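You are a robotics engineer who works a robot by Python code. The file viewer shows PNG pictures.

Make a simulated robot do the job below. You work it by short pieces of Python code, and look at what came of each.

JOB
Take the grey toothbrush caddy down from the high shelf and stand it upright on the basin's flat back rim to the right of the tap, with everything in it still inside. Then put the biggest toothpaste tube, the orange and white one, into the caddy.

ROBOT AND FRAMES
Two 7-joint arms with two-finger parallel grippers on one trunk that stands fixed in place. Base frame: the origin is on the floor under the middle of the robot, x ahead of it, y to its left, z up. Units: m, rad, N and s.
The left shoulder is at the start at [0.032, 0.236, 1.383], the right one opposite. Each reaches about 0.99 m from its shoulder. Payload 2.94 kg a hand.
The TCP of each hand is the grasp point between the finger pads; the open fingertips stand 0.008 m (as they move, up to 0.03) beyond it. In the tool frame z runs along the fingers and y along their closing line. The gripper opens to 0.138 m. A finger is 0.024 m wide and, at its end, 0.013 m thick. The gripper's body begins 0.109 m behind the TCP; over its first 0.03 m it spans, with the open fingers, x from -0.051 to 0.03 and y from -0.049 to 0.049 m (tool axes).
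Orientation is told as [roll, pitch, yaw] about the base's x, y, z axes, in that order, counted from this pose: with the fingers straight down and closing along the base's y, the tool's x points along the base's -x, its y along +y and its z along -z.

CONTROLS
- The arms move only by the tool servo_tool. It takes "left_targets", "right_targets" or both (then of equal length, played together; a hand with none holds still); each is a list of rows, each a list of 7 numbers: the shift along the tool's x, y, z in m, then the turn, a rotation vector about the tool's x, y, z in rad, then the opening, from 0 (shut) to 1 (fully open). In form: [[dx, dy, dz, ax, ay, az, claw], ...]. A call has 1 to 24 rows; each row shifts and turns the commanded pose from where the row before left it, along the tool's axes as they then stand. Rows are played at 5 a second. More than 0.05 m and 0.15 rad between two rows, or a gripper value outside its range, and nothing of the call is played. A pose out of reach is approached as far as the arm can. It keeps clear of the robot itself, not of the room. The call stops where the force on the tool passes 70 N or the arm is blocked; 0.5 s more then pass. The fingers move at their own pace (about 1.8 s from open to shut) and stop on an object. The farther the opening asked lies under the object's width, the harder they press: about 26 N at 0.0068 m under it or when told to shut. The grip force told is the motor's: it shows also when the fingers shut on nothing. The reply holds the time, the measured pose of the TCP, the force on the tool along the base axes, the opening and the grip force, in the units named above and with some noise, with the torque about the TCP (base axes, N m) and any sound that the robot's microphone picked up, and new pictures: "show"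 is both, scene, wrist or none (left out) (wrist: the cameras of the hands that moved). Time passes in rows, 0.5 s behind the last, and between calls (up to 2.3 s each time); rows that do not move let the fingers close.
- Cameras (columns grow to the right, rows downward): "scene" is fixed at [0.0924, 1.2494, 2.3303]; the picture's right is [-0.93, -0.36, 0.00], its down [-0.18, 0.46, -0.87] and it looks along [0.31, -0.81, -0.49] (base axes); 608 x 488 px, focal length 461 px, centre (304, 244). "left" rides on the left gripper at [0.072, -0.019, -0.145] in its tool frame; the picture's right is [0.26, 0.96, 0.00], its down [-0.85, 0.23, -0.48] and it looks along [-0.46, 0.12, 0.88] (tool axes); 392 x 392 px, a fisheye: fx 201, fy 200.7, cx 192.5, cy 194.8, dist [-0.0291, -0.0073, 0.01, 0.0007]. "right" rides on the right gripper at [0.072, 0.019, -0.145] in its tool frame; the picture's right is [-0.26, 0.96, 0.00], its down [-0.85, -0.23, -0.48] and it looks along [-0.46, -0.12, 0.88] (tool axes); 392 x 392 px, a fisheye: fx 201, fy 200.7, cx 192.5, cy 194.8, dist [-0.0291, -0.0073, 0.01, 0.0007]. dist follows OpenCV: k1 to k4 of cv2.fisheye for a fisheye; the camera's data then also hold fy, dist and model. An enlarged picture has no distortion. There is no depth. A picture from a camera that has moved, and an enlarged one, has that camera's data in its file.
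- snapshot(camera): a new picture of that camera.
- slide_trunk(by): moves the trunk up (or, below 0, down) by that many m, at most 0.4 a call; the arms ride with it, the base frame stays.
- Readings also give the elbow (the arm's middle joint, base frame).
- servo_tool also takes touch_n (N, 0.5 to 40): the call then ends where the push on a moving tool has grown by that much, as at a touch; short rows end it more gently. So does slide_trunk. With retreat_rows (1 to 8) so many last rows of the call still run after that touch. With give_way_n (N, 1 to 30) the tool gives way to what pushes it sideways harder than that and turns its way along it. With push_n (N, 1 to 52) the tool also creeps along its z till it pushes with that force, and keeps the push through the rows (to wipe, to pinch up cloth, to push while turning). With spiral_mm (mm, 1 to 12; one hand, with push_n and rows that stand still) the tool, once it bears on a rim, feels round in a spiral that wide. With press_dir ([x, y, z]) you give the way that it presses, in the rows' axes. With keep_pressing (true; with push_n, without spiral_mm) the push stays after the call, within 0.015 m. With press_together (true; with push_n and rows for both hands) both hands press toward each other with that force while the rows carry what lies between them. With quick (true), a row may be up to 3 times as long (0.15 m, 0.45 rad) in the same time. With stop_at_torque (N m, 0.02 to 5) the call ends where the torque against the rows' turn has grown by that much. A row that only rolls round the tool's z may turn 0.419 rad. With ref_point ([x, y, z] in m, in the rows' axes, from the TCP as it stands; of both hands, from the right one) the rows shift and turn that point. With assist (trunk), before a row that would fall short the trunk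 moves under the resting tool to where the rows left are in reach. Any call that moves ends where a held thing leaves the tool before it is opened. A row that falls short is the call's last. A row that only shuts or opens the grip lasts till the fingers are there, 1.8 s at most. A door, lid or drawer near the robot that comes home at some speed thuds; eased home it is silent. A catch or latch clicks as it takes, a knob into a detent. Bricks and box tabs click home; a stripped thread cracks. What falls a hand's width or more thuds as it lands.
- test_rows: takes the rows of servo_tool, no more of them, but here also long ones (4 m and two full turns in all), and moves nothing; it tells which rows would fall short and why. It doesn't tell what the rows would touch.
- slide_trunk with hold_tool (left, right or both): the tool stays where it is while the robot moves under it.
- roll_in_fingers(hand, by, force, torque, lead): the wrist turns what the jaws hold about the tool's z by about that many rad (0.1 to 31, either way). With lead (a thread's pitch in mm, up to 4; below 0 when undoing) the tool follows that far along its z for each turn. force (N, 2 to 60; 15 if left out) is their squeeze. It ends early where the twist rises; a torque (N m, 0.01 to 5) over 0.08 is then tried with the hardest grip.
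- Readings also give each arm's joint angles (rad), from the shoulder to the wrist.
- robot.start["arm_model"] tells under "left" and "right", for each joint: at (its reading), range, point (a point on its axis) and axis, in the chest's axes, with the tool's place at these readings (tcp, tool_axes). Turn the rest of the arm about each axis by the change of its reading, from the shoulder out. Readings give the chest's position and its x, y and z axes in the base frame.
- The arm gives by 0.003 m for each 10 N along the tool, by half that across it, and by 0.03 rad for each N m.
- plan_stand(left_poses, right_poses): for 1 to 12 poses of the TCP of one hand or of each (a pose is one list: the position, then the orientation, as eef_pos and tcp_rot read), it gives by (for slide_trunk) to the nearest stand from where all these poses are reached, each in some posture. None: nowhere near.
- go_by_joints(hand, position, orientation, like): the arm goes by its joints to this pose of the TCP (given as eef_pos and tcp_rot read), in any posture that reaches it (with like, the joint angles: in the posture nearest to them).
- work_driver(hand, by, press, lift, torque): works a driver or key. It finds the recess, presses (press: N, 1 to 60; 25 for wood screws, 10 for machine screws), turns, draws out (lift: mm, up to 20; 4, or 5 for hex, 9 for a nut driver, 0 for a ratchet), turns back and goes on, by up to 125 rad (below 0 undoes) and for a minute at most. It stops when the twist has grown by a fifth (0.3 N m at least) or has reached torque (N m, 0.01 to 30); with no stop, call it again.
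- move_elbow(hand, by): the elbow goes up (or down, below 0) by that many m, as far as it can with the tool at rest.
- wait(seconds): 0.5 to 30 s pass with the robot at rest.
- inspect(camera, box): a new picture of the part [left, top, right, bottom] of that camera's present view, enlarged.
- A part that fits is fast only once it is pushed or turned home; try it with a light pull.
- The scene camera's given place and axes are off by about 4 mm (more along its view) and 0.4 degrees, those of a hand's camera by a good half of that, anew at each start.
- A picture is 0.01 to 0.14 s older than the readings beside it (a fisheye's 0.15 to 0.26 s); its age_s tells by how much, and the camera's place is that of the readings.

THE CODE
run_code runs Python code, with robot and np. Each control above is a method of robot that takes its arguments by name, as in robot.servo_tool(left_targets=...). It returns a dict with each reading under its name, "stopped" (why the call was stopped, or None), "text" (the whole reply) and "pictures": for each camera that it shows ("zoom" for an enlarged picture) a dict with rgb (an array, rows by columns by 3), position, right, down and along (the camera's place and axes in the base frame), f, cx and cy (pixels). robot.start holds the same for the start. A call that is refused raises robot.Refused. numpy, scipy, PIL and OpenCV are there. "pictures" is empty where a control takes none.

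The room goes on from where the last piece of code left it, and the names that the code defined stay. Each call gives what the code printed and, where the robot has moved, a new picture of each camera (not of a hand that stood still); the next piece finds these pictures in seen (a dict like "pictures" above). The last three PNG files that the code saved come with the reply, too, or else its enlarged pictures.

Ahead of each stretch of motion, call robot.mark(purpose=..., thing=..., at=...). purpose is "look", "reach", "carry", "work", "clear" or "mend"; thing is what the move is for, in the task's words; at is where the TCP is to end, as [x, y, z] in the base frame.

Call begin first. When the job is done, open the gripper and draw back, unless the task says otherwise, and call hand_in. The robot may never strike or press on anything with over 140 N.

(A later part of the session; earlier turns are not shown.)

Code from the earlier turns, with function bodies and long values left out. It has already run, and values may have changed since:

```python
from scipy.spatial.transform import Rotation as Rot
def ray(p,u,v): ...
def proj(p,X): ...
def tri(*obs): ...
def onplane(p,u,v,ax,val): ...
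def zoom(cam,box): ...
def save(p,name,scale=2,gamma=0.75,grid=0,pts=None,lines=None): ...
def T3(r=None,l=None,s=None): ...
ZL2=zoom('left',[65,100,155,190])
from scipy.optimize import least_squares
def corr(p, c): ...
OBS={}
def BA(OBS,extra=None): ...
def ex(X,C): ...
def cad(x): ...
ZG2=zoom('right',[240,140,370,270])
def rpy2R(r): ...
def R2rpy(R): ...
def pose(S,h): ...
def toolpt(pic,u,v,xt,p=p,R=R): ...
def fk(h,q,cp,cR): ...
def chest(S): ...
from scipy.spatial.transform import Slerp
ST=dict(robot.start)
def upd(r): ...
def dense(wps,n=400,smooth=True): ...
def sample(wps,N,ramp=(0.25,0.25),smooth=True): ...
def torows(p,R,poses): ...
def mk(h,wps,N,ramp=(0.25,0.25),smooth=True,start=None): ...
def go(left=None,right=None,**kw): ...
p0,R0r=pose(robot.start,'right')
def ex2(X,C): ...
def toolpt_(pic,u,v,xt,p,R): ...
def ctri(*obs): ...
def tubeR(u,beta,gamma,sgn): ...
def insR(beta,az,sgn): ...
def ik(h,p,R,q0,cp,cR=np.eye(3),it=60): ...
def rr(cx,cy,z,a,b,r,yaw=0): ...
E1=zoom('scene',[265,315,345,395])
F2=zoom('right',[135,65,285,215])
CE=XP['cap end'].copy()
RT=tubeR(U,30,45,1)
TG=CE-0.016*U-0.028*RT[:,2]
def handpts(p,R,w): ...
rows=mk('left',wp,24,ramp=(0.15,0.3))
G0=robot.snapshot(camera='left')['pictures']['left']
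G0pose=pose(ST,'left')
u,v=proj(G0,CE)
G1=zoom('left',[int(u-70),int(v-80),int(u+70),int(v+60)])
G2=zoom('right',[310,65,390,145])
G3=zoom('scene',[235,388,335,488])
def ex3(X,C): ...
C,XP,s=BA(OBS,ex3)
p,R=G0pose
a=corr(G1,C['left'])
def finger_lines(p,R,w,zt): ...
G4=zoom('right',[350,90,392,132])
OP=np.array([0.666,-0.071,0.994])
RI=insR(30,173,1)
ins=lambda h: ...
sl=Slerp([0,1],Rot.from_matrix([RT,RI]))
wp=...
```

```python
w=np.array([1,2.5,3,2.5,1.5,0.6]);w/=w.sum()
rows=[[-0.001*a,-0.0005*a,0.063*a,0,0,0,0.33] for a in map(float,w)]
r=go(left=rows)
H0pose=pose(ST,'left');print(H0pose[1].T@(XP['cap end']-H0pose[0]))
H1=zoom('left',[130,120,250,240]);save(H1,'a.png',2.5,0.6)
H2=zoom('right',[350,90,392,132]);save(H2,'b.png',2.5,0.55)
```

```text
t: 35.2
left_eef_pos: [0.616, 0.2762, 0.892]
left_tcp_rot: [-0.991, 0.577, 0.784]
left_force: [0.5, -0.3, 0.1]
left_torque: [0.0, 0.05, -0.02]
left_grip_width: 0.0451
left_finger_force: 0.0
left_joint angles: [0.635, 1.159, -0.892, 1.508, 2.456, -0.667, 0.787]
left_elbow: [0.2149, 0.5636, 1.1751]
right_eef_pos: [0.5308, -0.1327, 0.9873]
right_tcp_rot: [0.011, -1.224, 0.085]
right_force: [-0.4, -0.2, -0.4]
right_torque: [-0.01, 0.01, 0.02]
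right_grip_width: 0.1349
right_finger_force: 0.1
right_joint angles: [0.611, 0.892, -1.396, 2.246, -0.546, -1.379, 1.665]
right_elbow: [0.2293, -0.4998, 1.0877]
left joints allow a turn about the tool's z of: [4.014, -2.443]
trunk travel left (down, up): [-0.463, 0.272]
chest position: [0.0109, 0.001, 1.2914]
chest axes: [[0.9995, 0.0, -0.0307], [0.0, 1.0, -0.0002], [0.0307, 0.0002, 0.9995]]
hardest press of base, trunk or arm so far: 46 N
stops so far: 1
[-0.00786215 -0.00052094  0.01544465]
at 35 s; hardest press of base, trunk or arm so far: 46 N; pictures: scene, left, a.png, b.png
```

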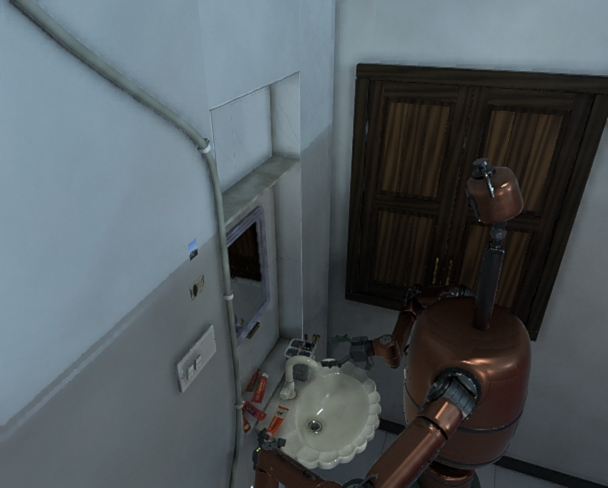

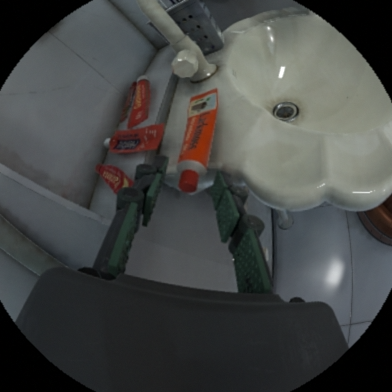

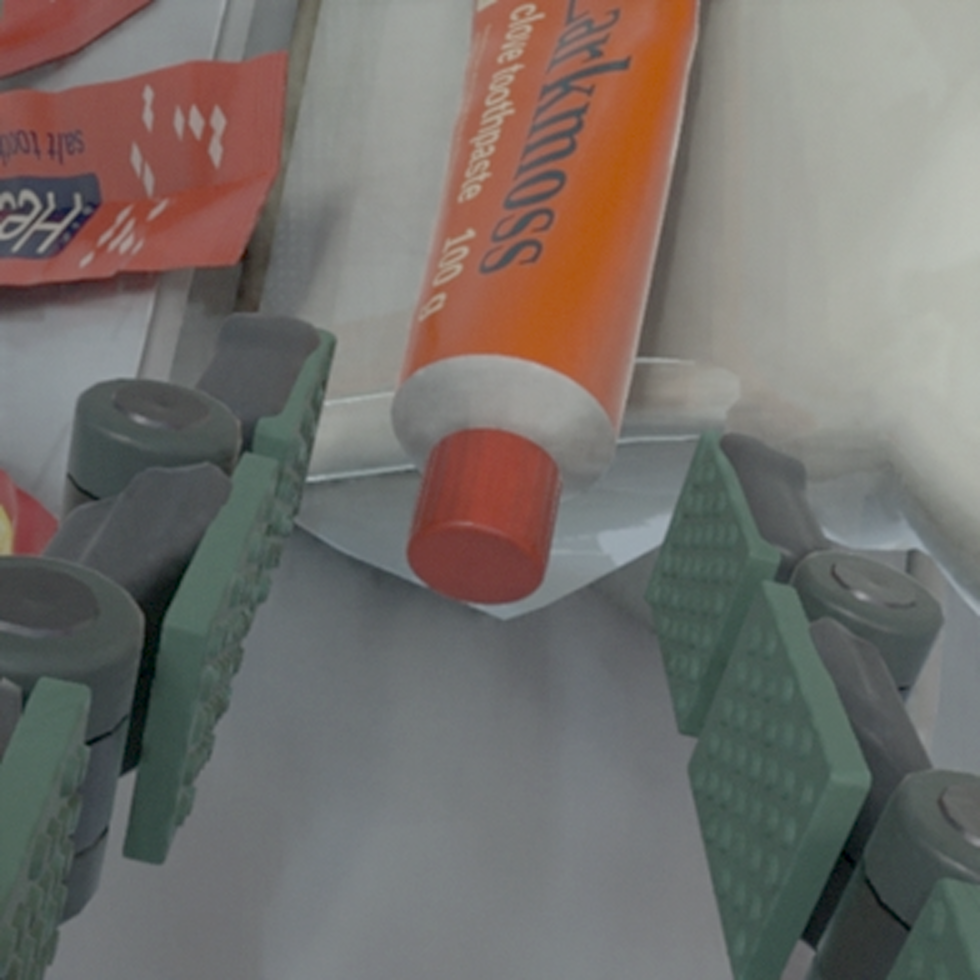

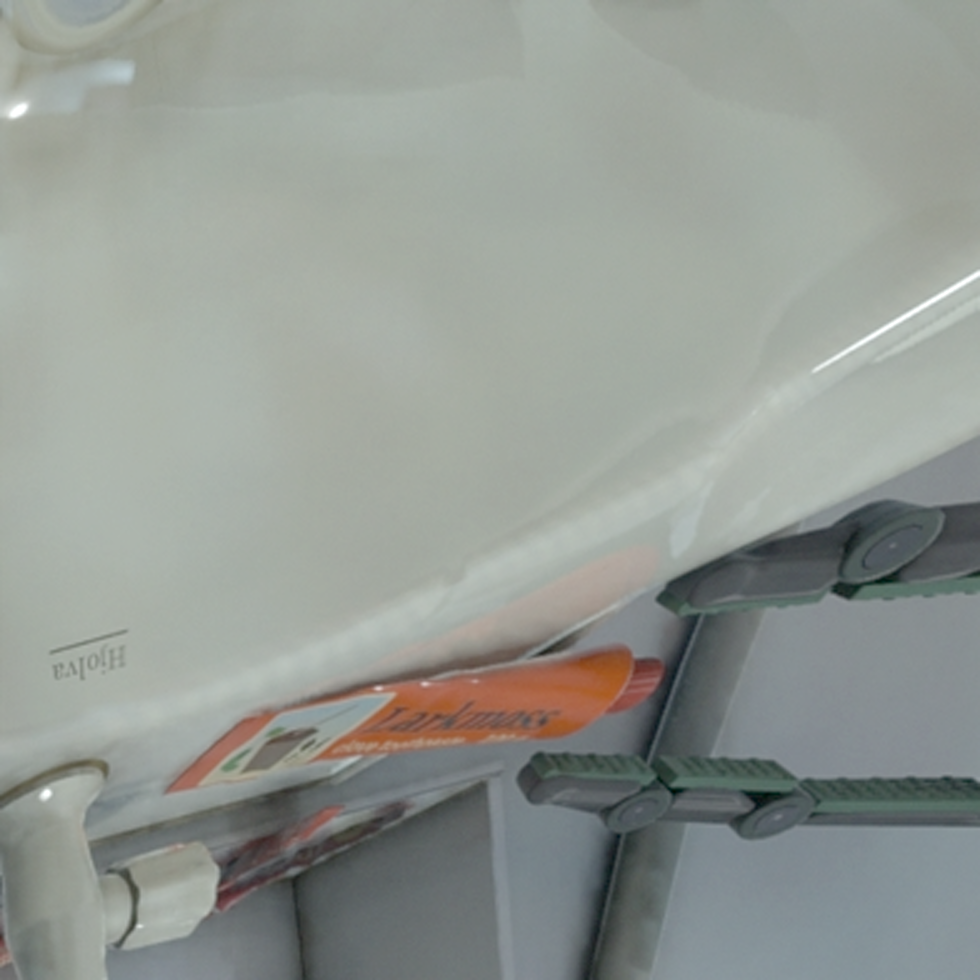

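```python
r=go(left=[[0,0,0,0,0,0,0.05]]*2)
H3=zoom('left',[115,75,275,235]);H3pose=pose(ST,'left');save(H3,'a.png',2.5,0.6)
H4=zoom('right',[350,90,392,132]);save(H4,'b.png',2.5,0.55)
```

```text
t: 36.4
left_eef_pos: [0.6163, 0.2762, 0.8917]
left_tcp_rot: [-0.994, 0.577, 0.783]
left_force: [0.8, -0.7, 0.3]
left_mean force: [-0.06, -0.21, 0.07]
left_torque: [0.01, 0.01, 0.02]
left_grip_width: 0.0169
left_finger_force: 24.8
left_joint angles: [0.637, 1.157, -0.892, 1.506, 2.456, -0.668, 0.785]
left_elbow: [0.2149, 0.5636, 1.1751]
right_eef_pos: [0.5309, -0.1329, 0.9871]
right_tcp_rot: [0.011, -1.224, 0.087]
right_force: [-0.7, -0.1, 0.7]
right_mean force: [-0.1, 0.08, -0.04]
right_torque: [0.02, -0.04, -0.01]
right_grip_width: 0.1349
right_finger_force: 0.0
right_joint angles: [0.611, 0.892, -1.396, 2.246, -0.546, -1.377, 1.665]
right_elbow: [0.2293, -0.4998, 1.0877]
left joints allow a turn about the tool's z of: [4.014, -2.443]
trunk travel left (down, up): [-0.463, 0.272]
chest position: [0.0109, 0.001, 1.2914]
chest axes: [[0.9995, 0.0, -0.0307], [0.0, 1.0, -0.0001], [0.0307, 0.0001, 0.9995]]
hardest press of base, trunk or arm so far: 46 N
stops so far: 1
at 36 s; hardest press of base, trunk or arm so far: 46 N; pictures: scene, left, a.png, b.png
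```

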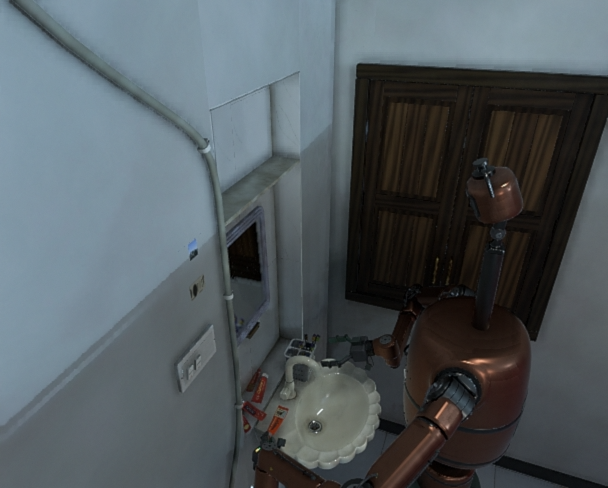

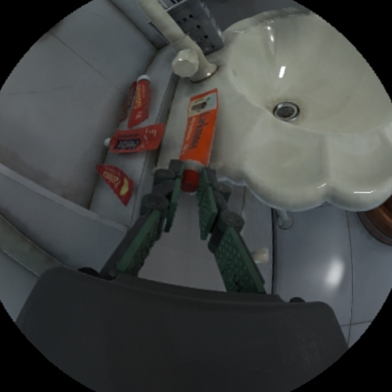

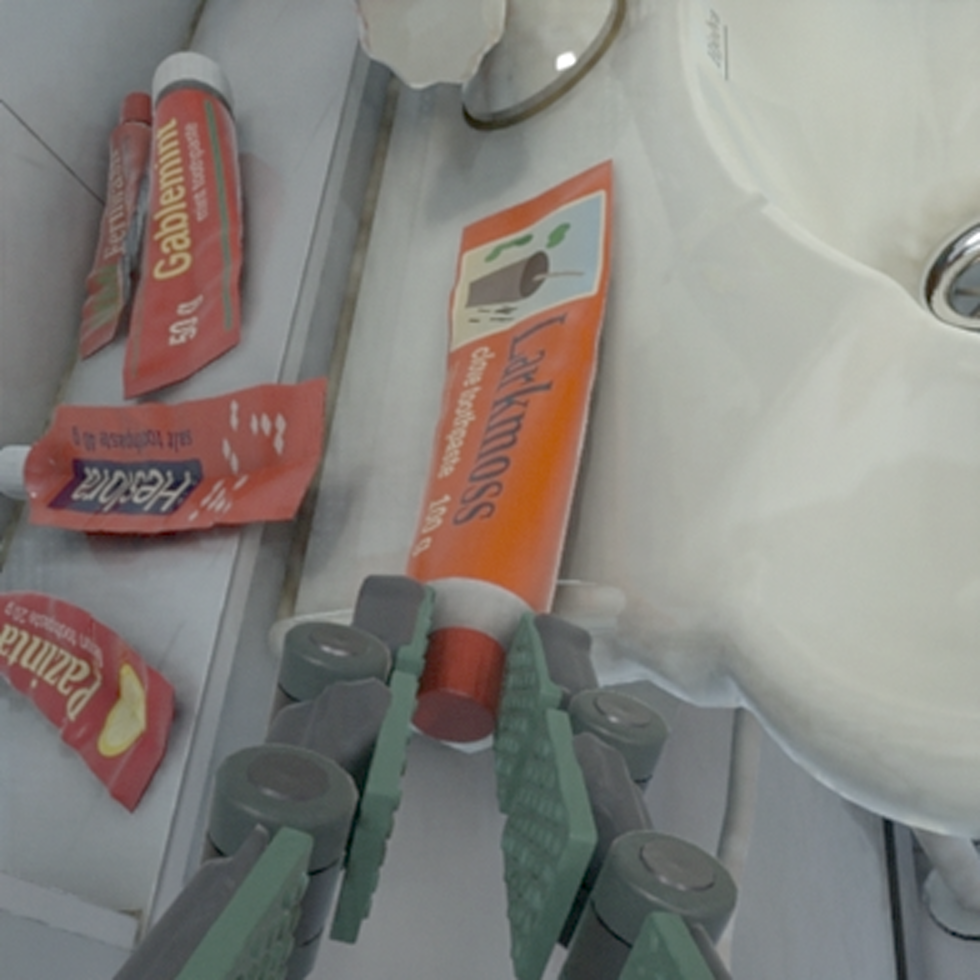

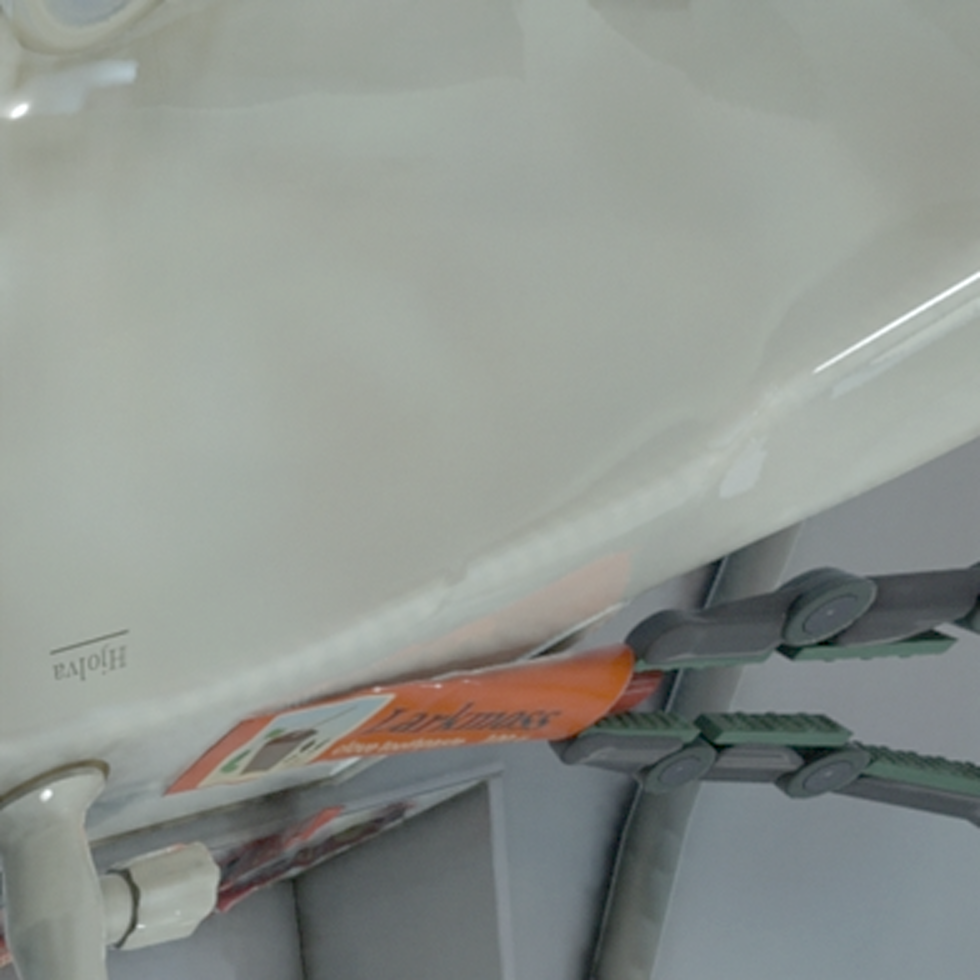

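```python
# caddy pose from the right camera's view of the front holes + scene
FhN=[[(589,589),(528,605),(468,621),(408,636),(349,652)],[(559,461),(498,478),(437,494),(377,510),(317,526)],[(529,331),(467,348),(405,365),(345,382),(283,398)],[(498,200),(436,218),(375,235),(313,252),(251,269)]]
f2=corr(F2,C['right']);e1=corr(E1,C['scene'])
LhN={(0,4):(567,628),(0,3):(530,618),(1,4):(569,684),(1,3):(533,674),(1,2):(496,664),(2,4):(570,739),(2,3):(535,729),(2,2):(499,719),(3,4):(572,792),(3,3):(537,782),(3,2):(502,772)}
def cadN(x):
    cx,cy,yaw,z0,hx,hy=x;R=Rot.from_euler('z',yaw).as_matrix();r=[]
    for i in range(4):
        for j in range(5):
            r+=list(proj(f2,np.array([cx,cy,z0-0.0268*i])+R@[-(hx-.00137*i),-(j-2)*0.01305,0])*2.5-FhN[i][j])
    for (i,j),uv in LhN.items(): r+=list(proj(e1,np.array([cx,cy,z0-0.0268*i])+R@[-(j-2)*0.01305,hy-.00137*i,0])*2-uv)
    return r
s=least_squares(cadN,[.64,-.1,0,.956,.051,.055],x_scale=.01);print(s.x.round(4),s.cost);CAD=s.x
RLpts=[(371,470),(385,495),(440,509),(500,497),(532,440),(520,420),(470,404),(430,398),(405,412)]
print([onplane(e1,u/2,v/2,2,0.994)[:2].tolist() for u,v in RLpts])
OP=np.array([CAD[0]+0.0258,CAD[1]+0.028,0.994])
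save(e1,'a.png',2,lines=[rr(*OP,0.0235,0.026,0.012),rr(CAD[0],CAD[1],0.994,0.0555,0.06,0.018)])
p,R=pose(ST,'left')
tF=R.T@(XP['crimp front']-p);tB=R.T@(XP['crimp back']-p);tC=R.T@(XP['cap end']-p);tM=(tF+tB)/2
def Rins(tF,tB,tC,az=130,lean=(0,0)):
    u=tC-(tF+tB)/2;u/=np.linalg.norm(u);sd=tF-tB;sd-=u*(sd@u);sd/=np.linalg.norm(sd)
    U_=np.array([lean[0],lean[1],1.]);U_/=np.linalg.norm(U_);S_=np.array([np.cos(np.radians(az)),np.sin(np.radians(az)),0]);S_-=U_*(S_@U_);S_/=np.linalg.norm(S_)
    return np.array([U_,S_,np.cross(U_,S_)]).T@np.array([u,sd,np.cross(u,sd)])
RI=Rins(tF,tB,tC);RV=Rins(tF,tB,tC,182)
rv=Rot.from_matrix(RV@R.T).as_rotvec();RG0=R
def Rf(f,g): return Rot.from_euler('z',np.radians(-52*g)).as_matrix()@Rot.from_rotvec(rv*f).as_matrix()@RG0
cw=[((0.630,0.104,0.872),0.08,0),((0.620,0.124,0.895),0.33,0),((0.612,0.127,0.99),0.72,0.2),((0.63,0.09,1.075),0.95,0.6),((0.662,0.02,1.09),1,0.9),((0.668,-0.055,1.07),1,1),((OP[0],OP[1],1.012),1,1)]
WP=[(np.array(c)-Rf(f,g)@tM,Rf(f,g),0.05) for c,f,g in cw]
tap=np.array([[0.635,0.027,z] for z in np.linspace(.86,1.0,15)]+[[0.579+0.056*np.cos(a),0.022+.005*np.cos(a),1.0+0.056*np.sin(a)] for a in np.linspace(0,np.pi,15)]+[[0.635,y,0.915] for y in(.05,.06,.075)])
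q=np.array(ST['left_joint angles'])
for P,Q,g in sample([(p,R,.05)]+WP,24,(0.15,0.2)):
    q,e,pts=ik('left',P,Q,q,*chest(ST),it=6)
    hp=np.vstack(list(handpts(P,Q,.017).values()));tp=np.array([P+Q@(a*(1-t)+tC*t) for a in(tF,tB,tM) for t in np.linspace(0,1,9)])
    print(q.round(1),round(e,3),'el',pts[3].round(2),'wr',pts[5].round(2),'hand xmax',hp[hp[:,0].argmax()].round(3),'crimp',(P+Q@tM).round(3),'tap',(np.linalg.norm(tp[:,None]-tap,axis=2).min()-.016).round(3))
```

```text
[ 0.6406 -0.0997  0.01    0.9556  0.0533  0.0557] 8.4330771701154
[[0.688, -0.0529], [0.6789, -0.0436], [0.6591, -0.0441], [0.6425, -0.0565], [0.6427, -0.0858], [0.6501, -0.0934], [0.6691, -0.0946], [0.683, -0.0925], [0.6883, -0.083]]
[ 0.6  1.1 -0.8  1.5  2.3 -0.7  0.9] 0.0 el [0.2  0.56 1.17] wr [0.52 0.48 1.02] hand xmax [0.65  0.258 0.891] crimp [0.633 0.098 0.863] tap 0.041
[ 0.6  1.2 -0.8  1.6  2.2 -0.7  1. ] 0.0 el [0.2  0.57 1.17] wr [0.52 0.48 1.04] hand xmax [0.648 0.26  0.903] crimp [0.632 0.101 0.867] tap 0.038
[ 0.6  1.2 -0.8  1.7  2.  -0.6  1.2] 0.0 el [0.19 0.58 1.19] wr [0.51 0.47 1.08] hand xmax [0.646 0.261 0.922] crimp [0.629 0.105 0.874] tap 0.035
[ 0.7  1.3 -0.9  1.9  1.8 -0.6  1.4] 0.0 el [0.2  0.58 1.23] wr [0.51 0.45 1.12] hand xmax [0.642 0.26  0.945] crimp [0.625 0.111 0.88 ] tap 0.035
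[ 0.8  1.4 -0.9  2.   1.7 -0.6  1.6] 0.0 el [0.2  0.59 1.25] wr [0.51 0.42 1.17] hand xmax [0.638 0.258 0.968] crimp [0.622 0.117 0.886] tap 0.035
[ 0.9  1.4 -1.   2.   1.5 -0.7  1.8] 0.0 el [0.21 0.59 1.27] wr [0.51 0.4  1.21] hand xmax [0.637 0.255 0.992] crimp [0.62  0.124 0.895] tap 0.037
[ 0.9  1.4 -1.   2.1  1.5 -0.9  1.9] 0.0 el [0.22 0.58 1.29] wr [0.51 0.37 1.25] hand xmax [0.637 0.247 1.02 ] crimp [0.616 0.129 0.909] tap 0.037
[ 1.   1.3 -1.   2.1  1.4 -1.   1.9] 0.0 el [0.24 0.57 1.3 ] wr [0.51 0.33 1.29] hand xmax [0.637 0.235 1.049] crimp [0.614 0.13  0.927] tap 0.039
[ 1.2  1.3 -1.   2.1  1.4 -1.2  2. ] 0.0 el [0.27 0.55 1.31] wr [0.52 0.3  1.33] hand xmax [0.639 0.22  1.08 ] crimp [0.612 0.129 0.946] tap 0.045
[ 1.3  1.2 -1.   2.1  1.4 -1.3  2. ] 0.0 el [0.3  0.53 1.33] wr [0.52 0.25 1.37] hand xmax [0.64  0.202 1.109] crimp [0.612 0.127 0.967] tap 0.056
[ 1.4  1.2 -1.1  2.1  1.4 -1.4  2. ] 0.0 el [0.32 0.5  1.35] wr [0.52 0.21 1.4 ] hand xmax [0.642 0.185 1.137] crimp [0.612 0.127 0.987] tap 0.07
[ 1.5  1.1 -1.2  2.1  1.4 -1.5  2. ] 0.0 el [0.33 0.48 1.38] wr [0.52 0.18 1.42] hand xmax [0.643 0.166 1.163] crimp [0.613 0.122 1.008] tap 0.075
[ 1.6  1.1 -1.2  2.   1.5 -1.5  1.9] 0.0 el [0.34 0.46 1.4 ] wr [0.52 0.15 1.45] hand xmax [0.645 0.145 1.19 ] crimp [0.616 0.115 1.032] tap 0.067
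[ 1.8  1.  -1.3  2.   1.5 -1.5  1.8] 0.0 el [0.35 0.44 1.43] wr [0.51 0.12 1.47] hand xmax [0.648 0.122 1.214] crimp [0.62  0.107 1.053] tap 0.061
[ 1.8  1.  -1.4  2.   1.5 -1.5  1.8] 0.0 el [0.36 0.41 1.45] wr [0.51 0.09 1.48] hand xmax [0.651 0.096 1.232] crimp [0.626 0.096 1.07 ] tap 0.057
[ 1.9  0.9 -1.4  1.9  1.5 -1.5  1.7] 0.0 el [0.36 0.39 1.47] wr [0.51 0.06 1.49] hand xmax [0.656 0.067 1.242] crimp [0.636 0.077 1.08 ] tap 0.051
[ 1.9  0.8 -1.4  1.9  1.5 -1.5  1.6] 0.0 el [0.37 0.36 1.48] wr [0.52 0.04 1.49] hand xmax [0.667 0.033 1.249] crimp [0.651 0.049 1.087] tap 0.045
[ 2.   0.8 -1.4  1.8  1.5 -1.4  1.5] 0.0 el [0.38 0.34 1.48] wr [0.52 0.01 1.49] hand xmax [ 0.675 -0.003  1.252] crimp [0.662 0.017 1.09 ] tap 0.042
[ 2.   0.7 -1.5  1.7  1.5 -1.4  1.5] 0.0 el [0.38 0.31 1.48] wr [ 0.52 -0.02  1.49] hand xmax [ 0.677 -0.042  1.246] crimp [ 0.666 -0.021  1.084] tap 0.047
[ 2.   0.6 -1.5  1.7  1.5 -1.4  1.5] 0.0 el [0.39 0.28 1.47] wr [ 0.53 -0.05  1.48] hand xmax [ 0.68  -0.032  1.233] crimp [ 0.668 -0.054  1.071] tap 0.062
[ 1.9  0.6 -1.5  1.7  1.4 -1.4  1.5] 0.0 el [0.4  0.27 1.46] wr [ 0.53 -0.06  1.45] hand xmax [ 0.68  -0.045  1.209] crimp [ 0.668 -0.067  1.047] tap 0.066
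[ 1.9  0.6 -1.5  1.7  1.4 -1.3  1.5] 0.0 el [0.4  0.27 1.45] wr [ 0.52 -0.07  1.43] hand xmax [ 0.679 -0.049  1.19 ] crimp [ 0.667 -0.071  1.027] tap 0.067
[ 1.9  0.6 -1.5  1.7  1.4 -1.3  1.5] 0.0 el [0.4  0.27 1.45] wr [ 0.52 -0.07  1.42] hand xmax [ 0.679 -0.05   1.178] crimp [ 0.667 -0.072  1.016] tap 0.068
[ 1.9  0.6 -1.5  1.7  1.4 -1.3  1.5] 0.0 el [0.4  0.27 1.45] wr [ 0.52 -0.07  1.42] hand xmax [ 0.679 -0.05   1.174] crimp [ 0.666 -0.072  1.012] tap 0.067
at 36 s; hardest press of base, trunk or arm so far: 46 N; pictures: a.png
```

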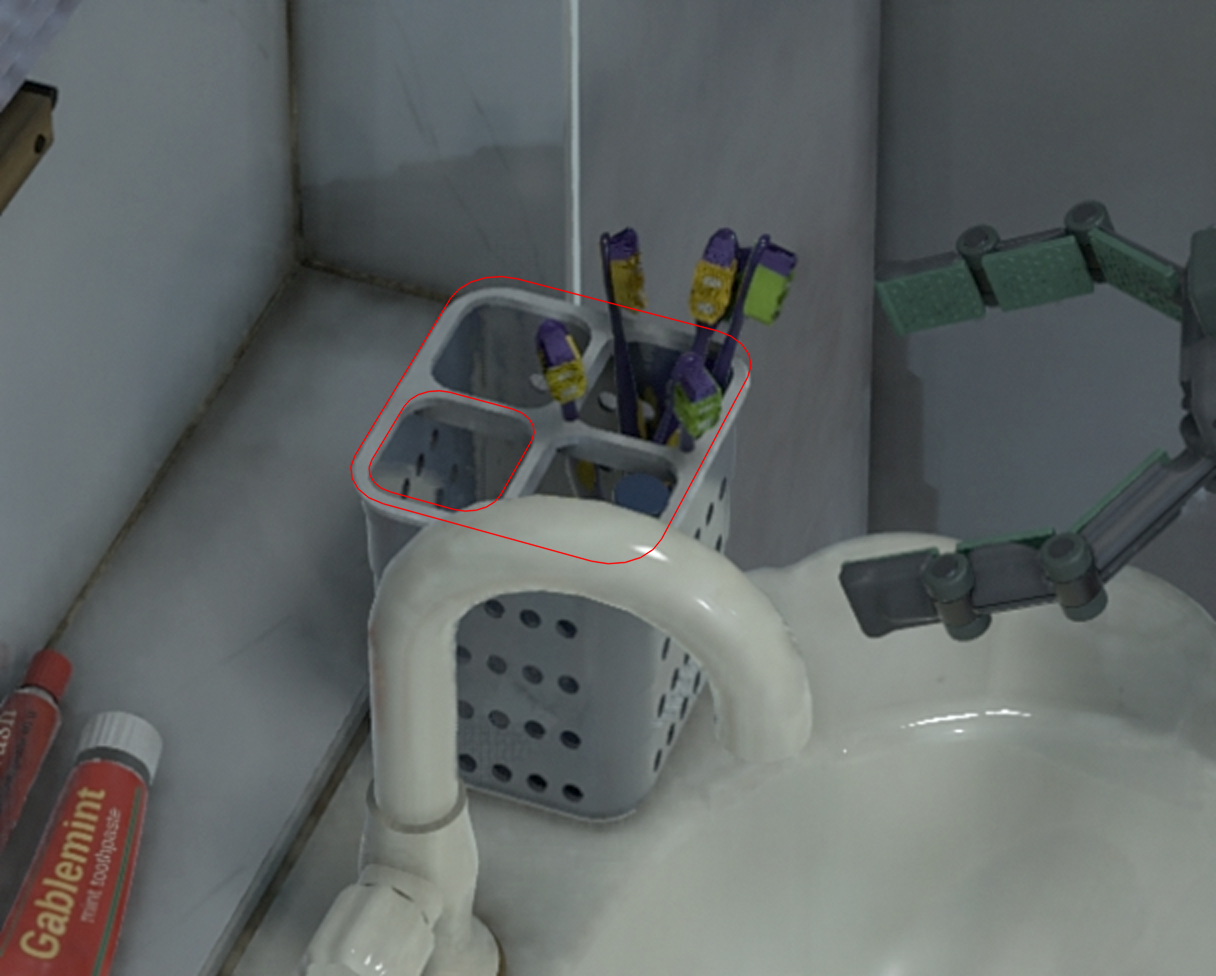

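```python
FIN=np.array([OP[0],OP[1],0.866])-RI@tM
robot.mark(purpose='carry',thing='orange and white toothpaste tube',at=[float(x) for x in FIN])
rows=mk('left',WP[:2],8,ramp=(0.5,0.25))
r=go(left=rows)
I1=zoom('left',[115,75,275,235]);I1pose=pose(ST,'left');p,R=I1pose
save(corr(I1,C['left']),'a.png',2.5,0.6,pts=[p+R@t for t in(tF,tB,tC)])
```

```text
left max step 0.023 0.096
t: 38.3
left_eef_pos: [0.6028, 0.2687, 1.0055]
left_tcp_rot: [-0.632, 0.23, 0.944]
left_force: [0.5, -0.1, -0.7]
left_torque: [0.02, -0.02, 0.0]
left_grip_width: 0.0169
left_finger_force: 24.8
left_joint angles: [1.237, 1.445, -1.478, 2.039, 1.609, -0.531, 1.822]
left_elbow: [0.2273, 0.5731, 1.3408]
right_eef_pos: [0.5309, -0.1327, 0.987]
right_tcp_rot: [0.011, -1.224, 0.085]
right_force: [0.2, -0.6, -0.6]
right_torque: [0.01, 0.0, 0.03]
right_grip_width: 0.1349
right_finger_force: 0.0
right_joint angles: [0.611, 0.892, -1.396, 2.244, -0.546, -1.377, 1.665]
right_elbow: [0.2293, -0.4998, 1.0877]
left joints allow a turn about the tool's z of: [4.712, -2.094]
trunk travel left (down, up): [-0.463, 0.272]
chest position: [0.011, 0.001, 1.2915]
chest axes: [[0.9995, 0.0001, -0.0307], [-0.0001, 1.0, -0.0001], [0.0307, 0.0001, 0.9995]]
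hardest press of base, trunk or arm so far: 46 N
stops so far: 1
at 38 s; hardest press of base, trunk or arm so far: 46 N; pictures: scene, left, a.png
```

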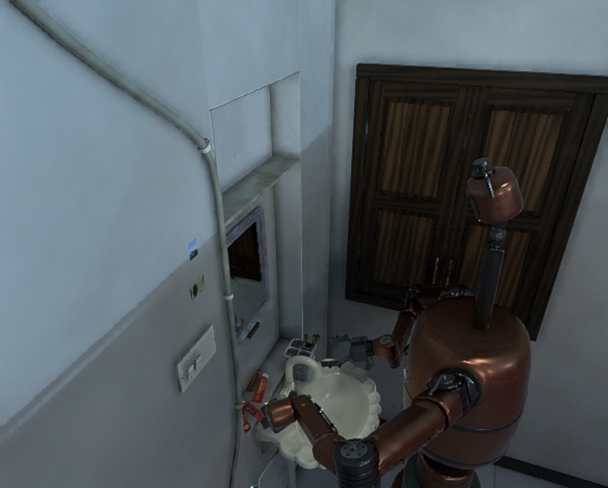

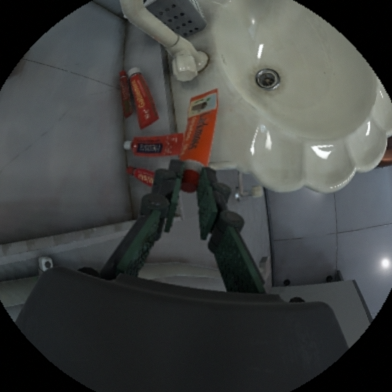

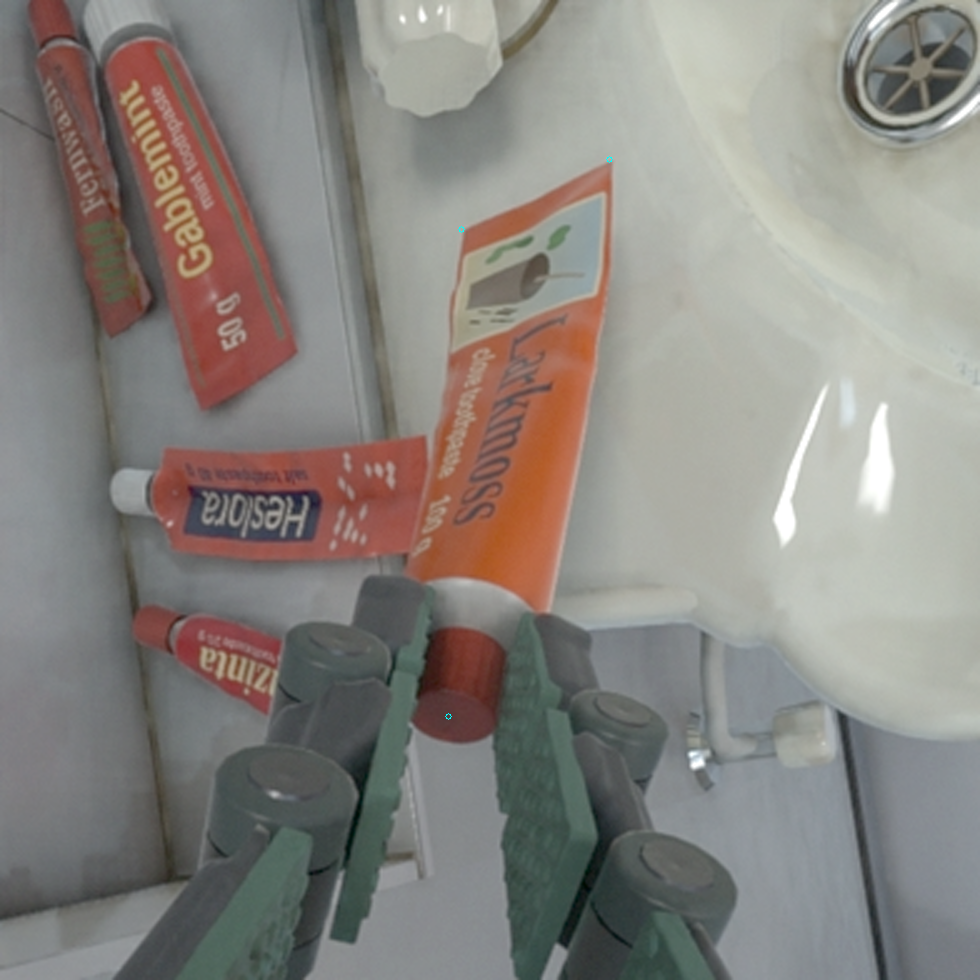

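```python
rows=mk('left',WP[2:],24,ramp=(0.15,0.3))
t=robot.test_rows(left_targets=rows);print(t['text'])
if 'every row' in t['text']:
    r=go(left=rows)
    p,R=J0pose=pose(ST,'left');pts=[p+R@t for t in(tF,tB,tC)];print(np.round(pts,4))
    L=[rr(*OP,0.0235,0.026,0.012)]
    J1=zoom('left',[155,50,255,150]);save(corr(J1,C['left']),'a.png',2.5,0.6,pts=pts)
    J2=zoom('scene',[265,300,335,370]);save(corr(J2,C['scene']),'b.png',2,0.6,pts=pts)
    J3=zoom('right',[170,150,290,270]);save(corr(J3,C['right']),'c.png',2.5,0.6,pts=pts,lines=L)
```

```text
left max step 0.0317 0.096
every row is in reach
t: 44.2
left_eef_pos: [0.6535, -0.0704, 1.1951]
left_tcp_rot: [0.007, -0.528, -0.048]
left_force: [0.0, 0.0, -0.9]
left_torque: [0.03, 0.03, -0.03]
left_grip_width: 0.0169
left_finger_force: 25.6
left_joint angles: [1.885, 0.571, -1.492, 1.719, 1.353, -1.346, 1.55]
left_elbow: [0.408, 0.2748, 1.4392]
right_eef_pos: [0.5309, -0.1331, 0.9871]
right_tcp_rot: [0.013, -1.224, 0.085]
right_force: [0.1, 0.0, 0.9]
right_torque: [0.04, 0.01, 0.0]
right_grip_width: 0.1349
right_finger_force: 0.0
right_joint angles: [0.609, 0.892, -1.396, 2.243, -0.548, -1.375, 1.667]
right_elbow: [0.2293, -0.4998, 1.0877]
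left joints allow a turn about the tool's z of: [4.538, -1.745]
trunk travel left (down, up): [-0.463, 0.272]
chest position: [0.0113, -0.0002, 1.2921]
chest axes: [[0.9995, 0.0, -0.0303], [0.0, 1.0, 0.0002], [0.0303, -0.0002, 0.9995]]
hardest press of base, trunk or arm so far: 46 N
stops so far: 1
[[ 0.654  -0.0547  1.0136]
 [ 0.6829 -0.0891  1.0127]
 [ 0.6676 -0.0715  1.1858]]
at 44 s; hardest press of base, trunk or arm so far: 46 N; pictures: scene, left, a.png, b.png, c.png
```

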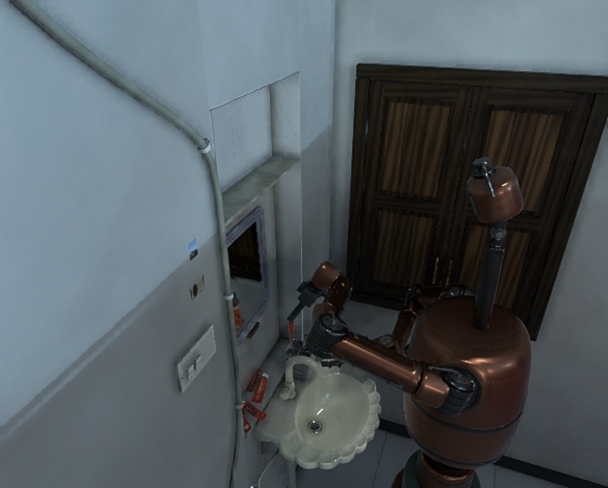

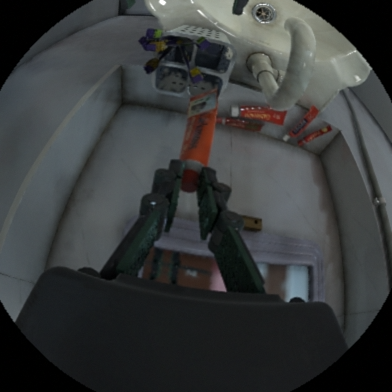

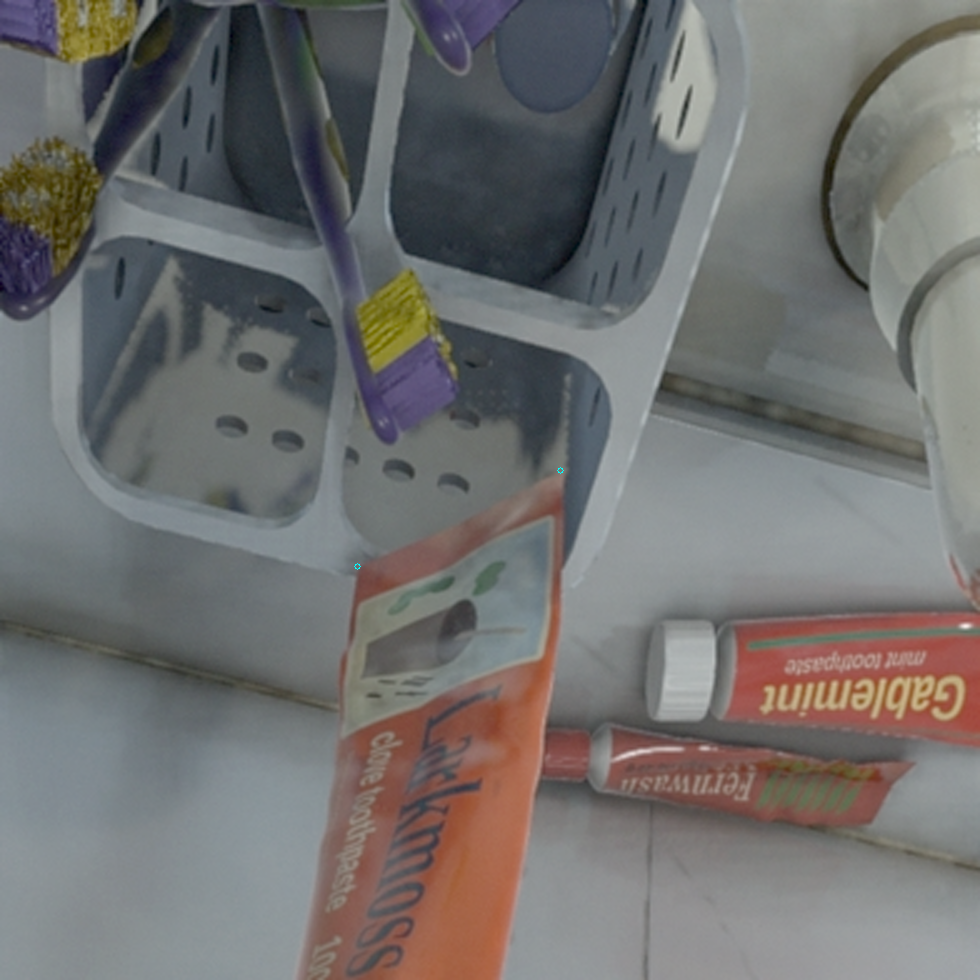

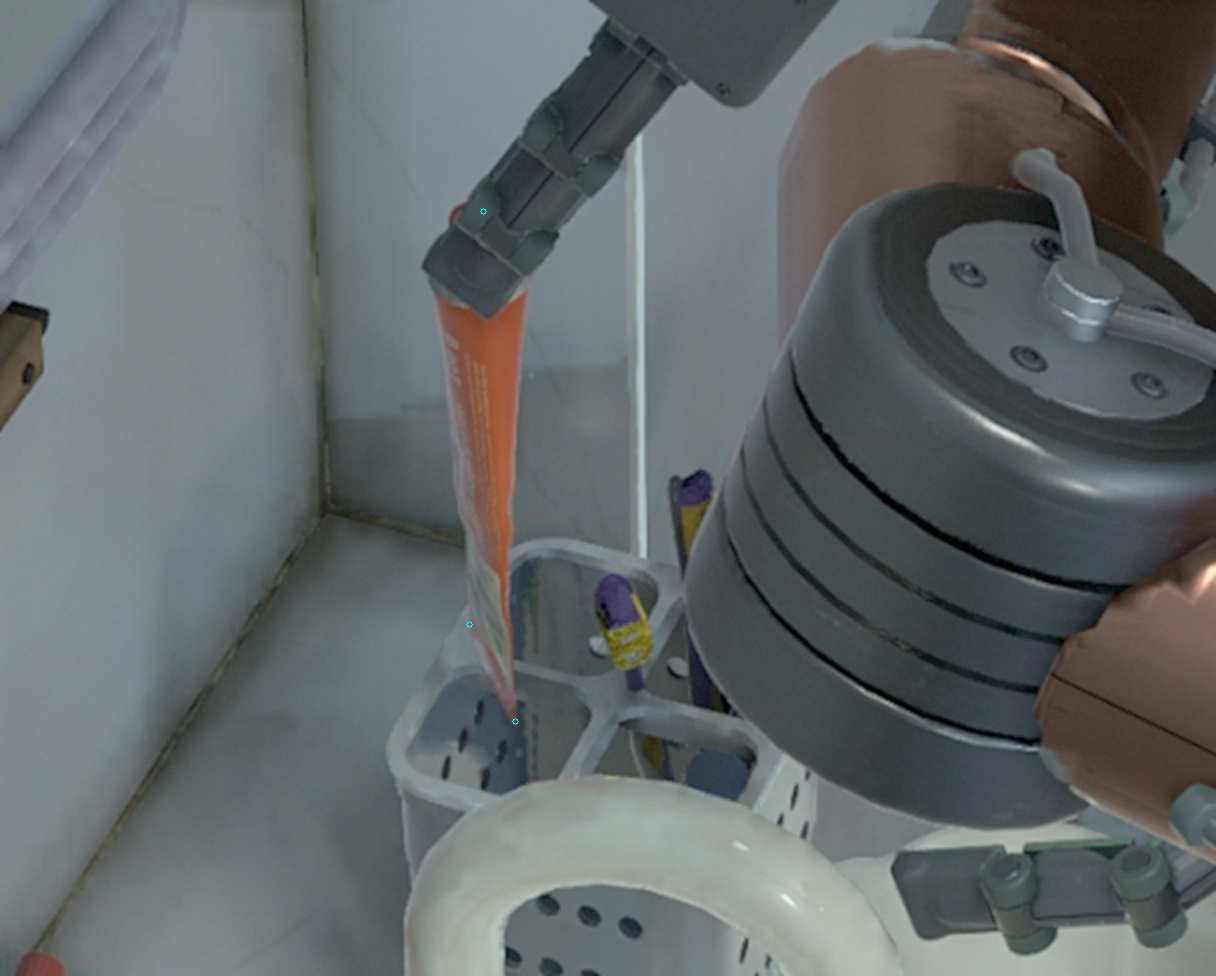

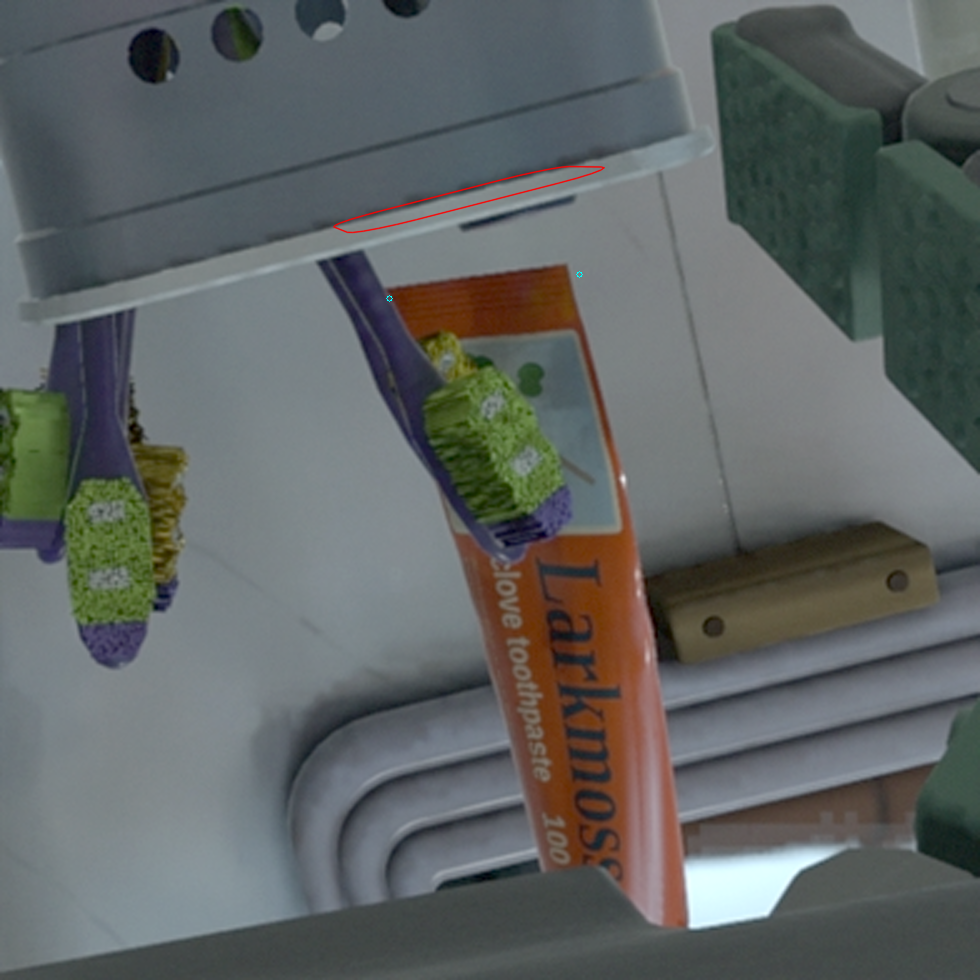

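```python
j1=corr(J1,C['left']);j2=corr(J2,C['scene'])
print('crimpF',ctri(('left',J1,564/2.5,471/2.5),('scene',J2,516/2,724/2),('right',J3,567/2.5,264/2.5)))
print('crimpB',ctri(('left',J1,358/2.5,566/2.5),('scene',J2,470/2,627/2)))
print('centre',ctri(('left',J1,365/2.5,266/2.5),('scene',J2,613/2,692/2)))
print('yellow tip',ctri(('left',J1,388/2.5,432/2.5),('scene',J2,611/2,582/2)))
for z in(0.992,):
  print([onplane(j1,u/2.5,v/2.5,2,z)[:2].tolist() for u,v in [(450,322),(560,350),(597,375),(610,420),(590,500),(568,555),(350,530),(340,490),(350,420)]])
  print([onplane(j2,u/2,v/2,2,z)[:2].tolist() for u,v in [(407,755),(420,772),(490,792),(560,772),(590,720),(570,690),(470,670),(445,688)]])
save(j1,'a.png',2.5,0.6,lines=[rr(OP[0],OP[1],0.992,0.0235,0.026,0.012),[[*pts[0][:2],0.992],[*pts[1][:2],0.992]]])
```

```text
crimpF (array([ 0.6545, -0.0552,  1.0117]), [0.0015, 0.0007, 0.0013])
crimpB (array([ 0.6827, -0.0888,  1.0121]), [0.0003, 0.0003])
centre (array([ 0.6399, -0.0982,  0.9917]), [0.0007, 0.0007])
yellow tip (array([ 0.6373, -0.0868,  1.0466]), [0.0014, 0.0014])
[[0.6441, -0.0807], [0.6437, -0.0591], [0.6462, -0.0509], [0.6532, -0.0459], [0.6689, -0.0448], [0.6811, -0.0457], [0.6879, -0.0925], [0.6801, -0.096], [0.666, -0.0963]]
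[[0.6874, -0.0515], [0.681, -0.0463], [0.6586, -0.046], [0.6425, -0.0611], [0.6425, -0.0846], [0.6528, -0.0943], [0.6841, -0.0916], [0.6881, -0.0817]]
at 44 s; hardest press of base, trunk or arm so far: 46 N; pictures: a.png
```

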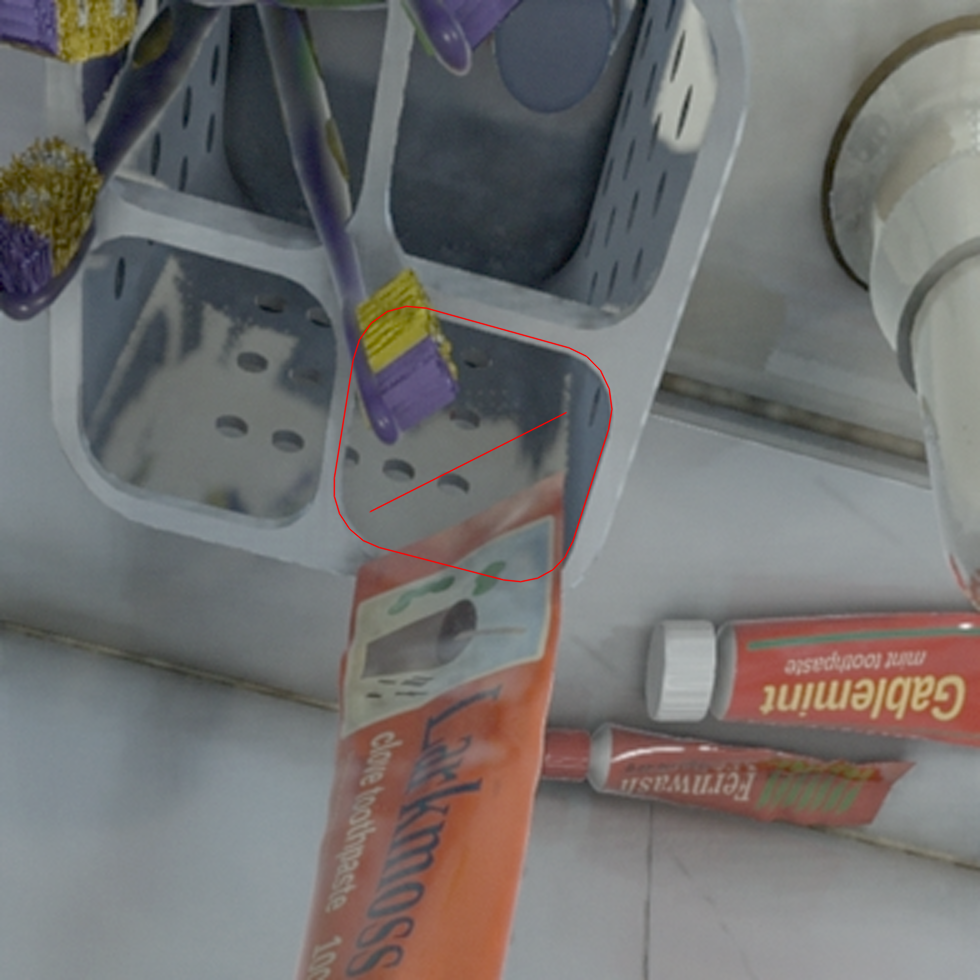

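```python
p,R=pose(ST,'left')
cM=np.array([0.6686,-0.072,1.012]);tM2=R.T@(cM-p)
def lean(k): return Rot.from_rotvec([-0.035*k,0.055*k,0]).as_matrix()@R
cw=[((0.666,-0.0708,0.999),0.05),((0.666,-0.071,0.975),0.1),((0.6645,-0.073,0.90),0.8),((0.664,-0.0735,0.875),1),((0.664,-0.0735,0.856),1)]
WI=[(np.array(c)-lean(k)@tM2,lean(k),0.05) for c,k in cw]
rows=mk('left',WI[:3],23,ramp=(0.02,0.02))
r=go(left=rows,touch_n=2.5)
p2,R2=pose(ST,'left');print(p2+R2@tM2)
K1=zoom('left',[130,80,270,220]);save(K1,'a.png',2.5,0.6)
K2=zoom('scene',[265,315,335,385]);save(K2,'b.png',2,0.6)
K3=zoom('right',[130,65,310,245]);save(K3,'c.png',2.5,0.6)
```

```text
left max step 0.0049 0.003
t: 49.3
left_eef_pos: [0.6554, -0.0654, 1.0826]
left_tcp_rot: [-0.03, -0.48, -0.03]
left_force: [0.1, 0.5, -0.5]
left_torque: [-0.01, 0.04, 0.03]
left_grip_width: 0.0169
left_finger_force: 24.9
left_joint angles: [1.737, 0.541, -1.587, 1.73, 1.222, -1.223, 1.62]
left_elbow: [0.4214, 0.2786, 1.3793]
right_eef_pos: [0.531, -0.1328, 0.9871]
right_tcp_rot: [0.013, -1.224, 0.085]
right_force: [0.5, 0.8, 0.9]
right_torque: [-0.01, -0.01, -0.01]
right_grip_width: 0.1349
right_finger_force: 0.1
right_joint angles: [0.609, 0.892, -1.396, 2.243, -0.548, -1.375, 1.667]
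right_elbow: [0.2293, -0.4998, 1.0877]
left joints allow a turn about the tool's z of: [4.712, -2.443]
trunk travel left (down, up): [-0.463, 0.272]
chest position: [0.0115, 0.0001, 1.2919]
chest axes: [[0.9995, 0.0, -0.0305], [0.0, 1.0, 0.0], [0.0305, 0.0, 0.9995]]
hardest press of base, trunk or arm so far: 46 N
stops so far: 1
[ 0.66147618 -0.07259181  0.89911284]
at 49 s; hardest press of base, trunk or arm so far: 46 N; pictures: scene, left, a.png, b.png, c.png
```

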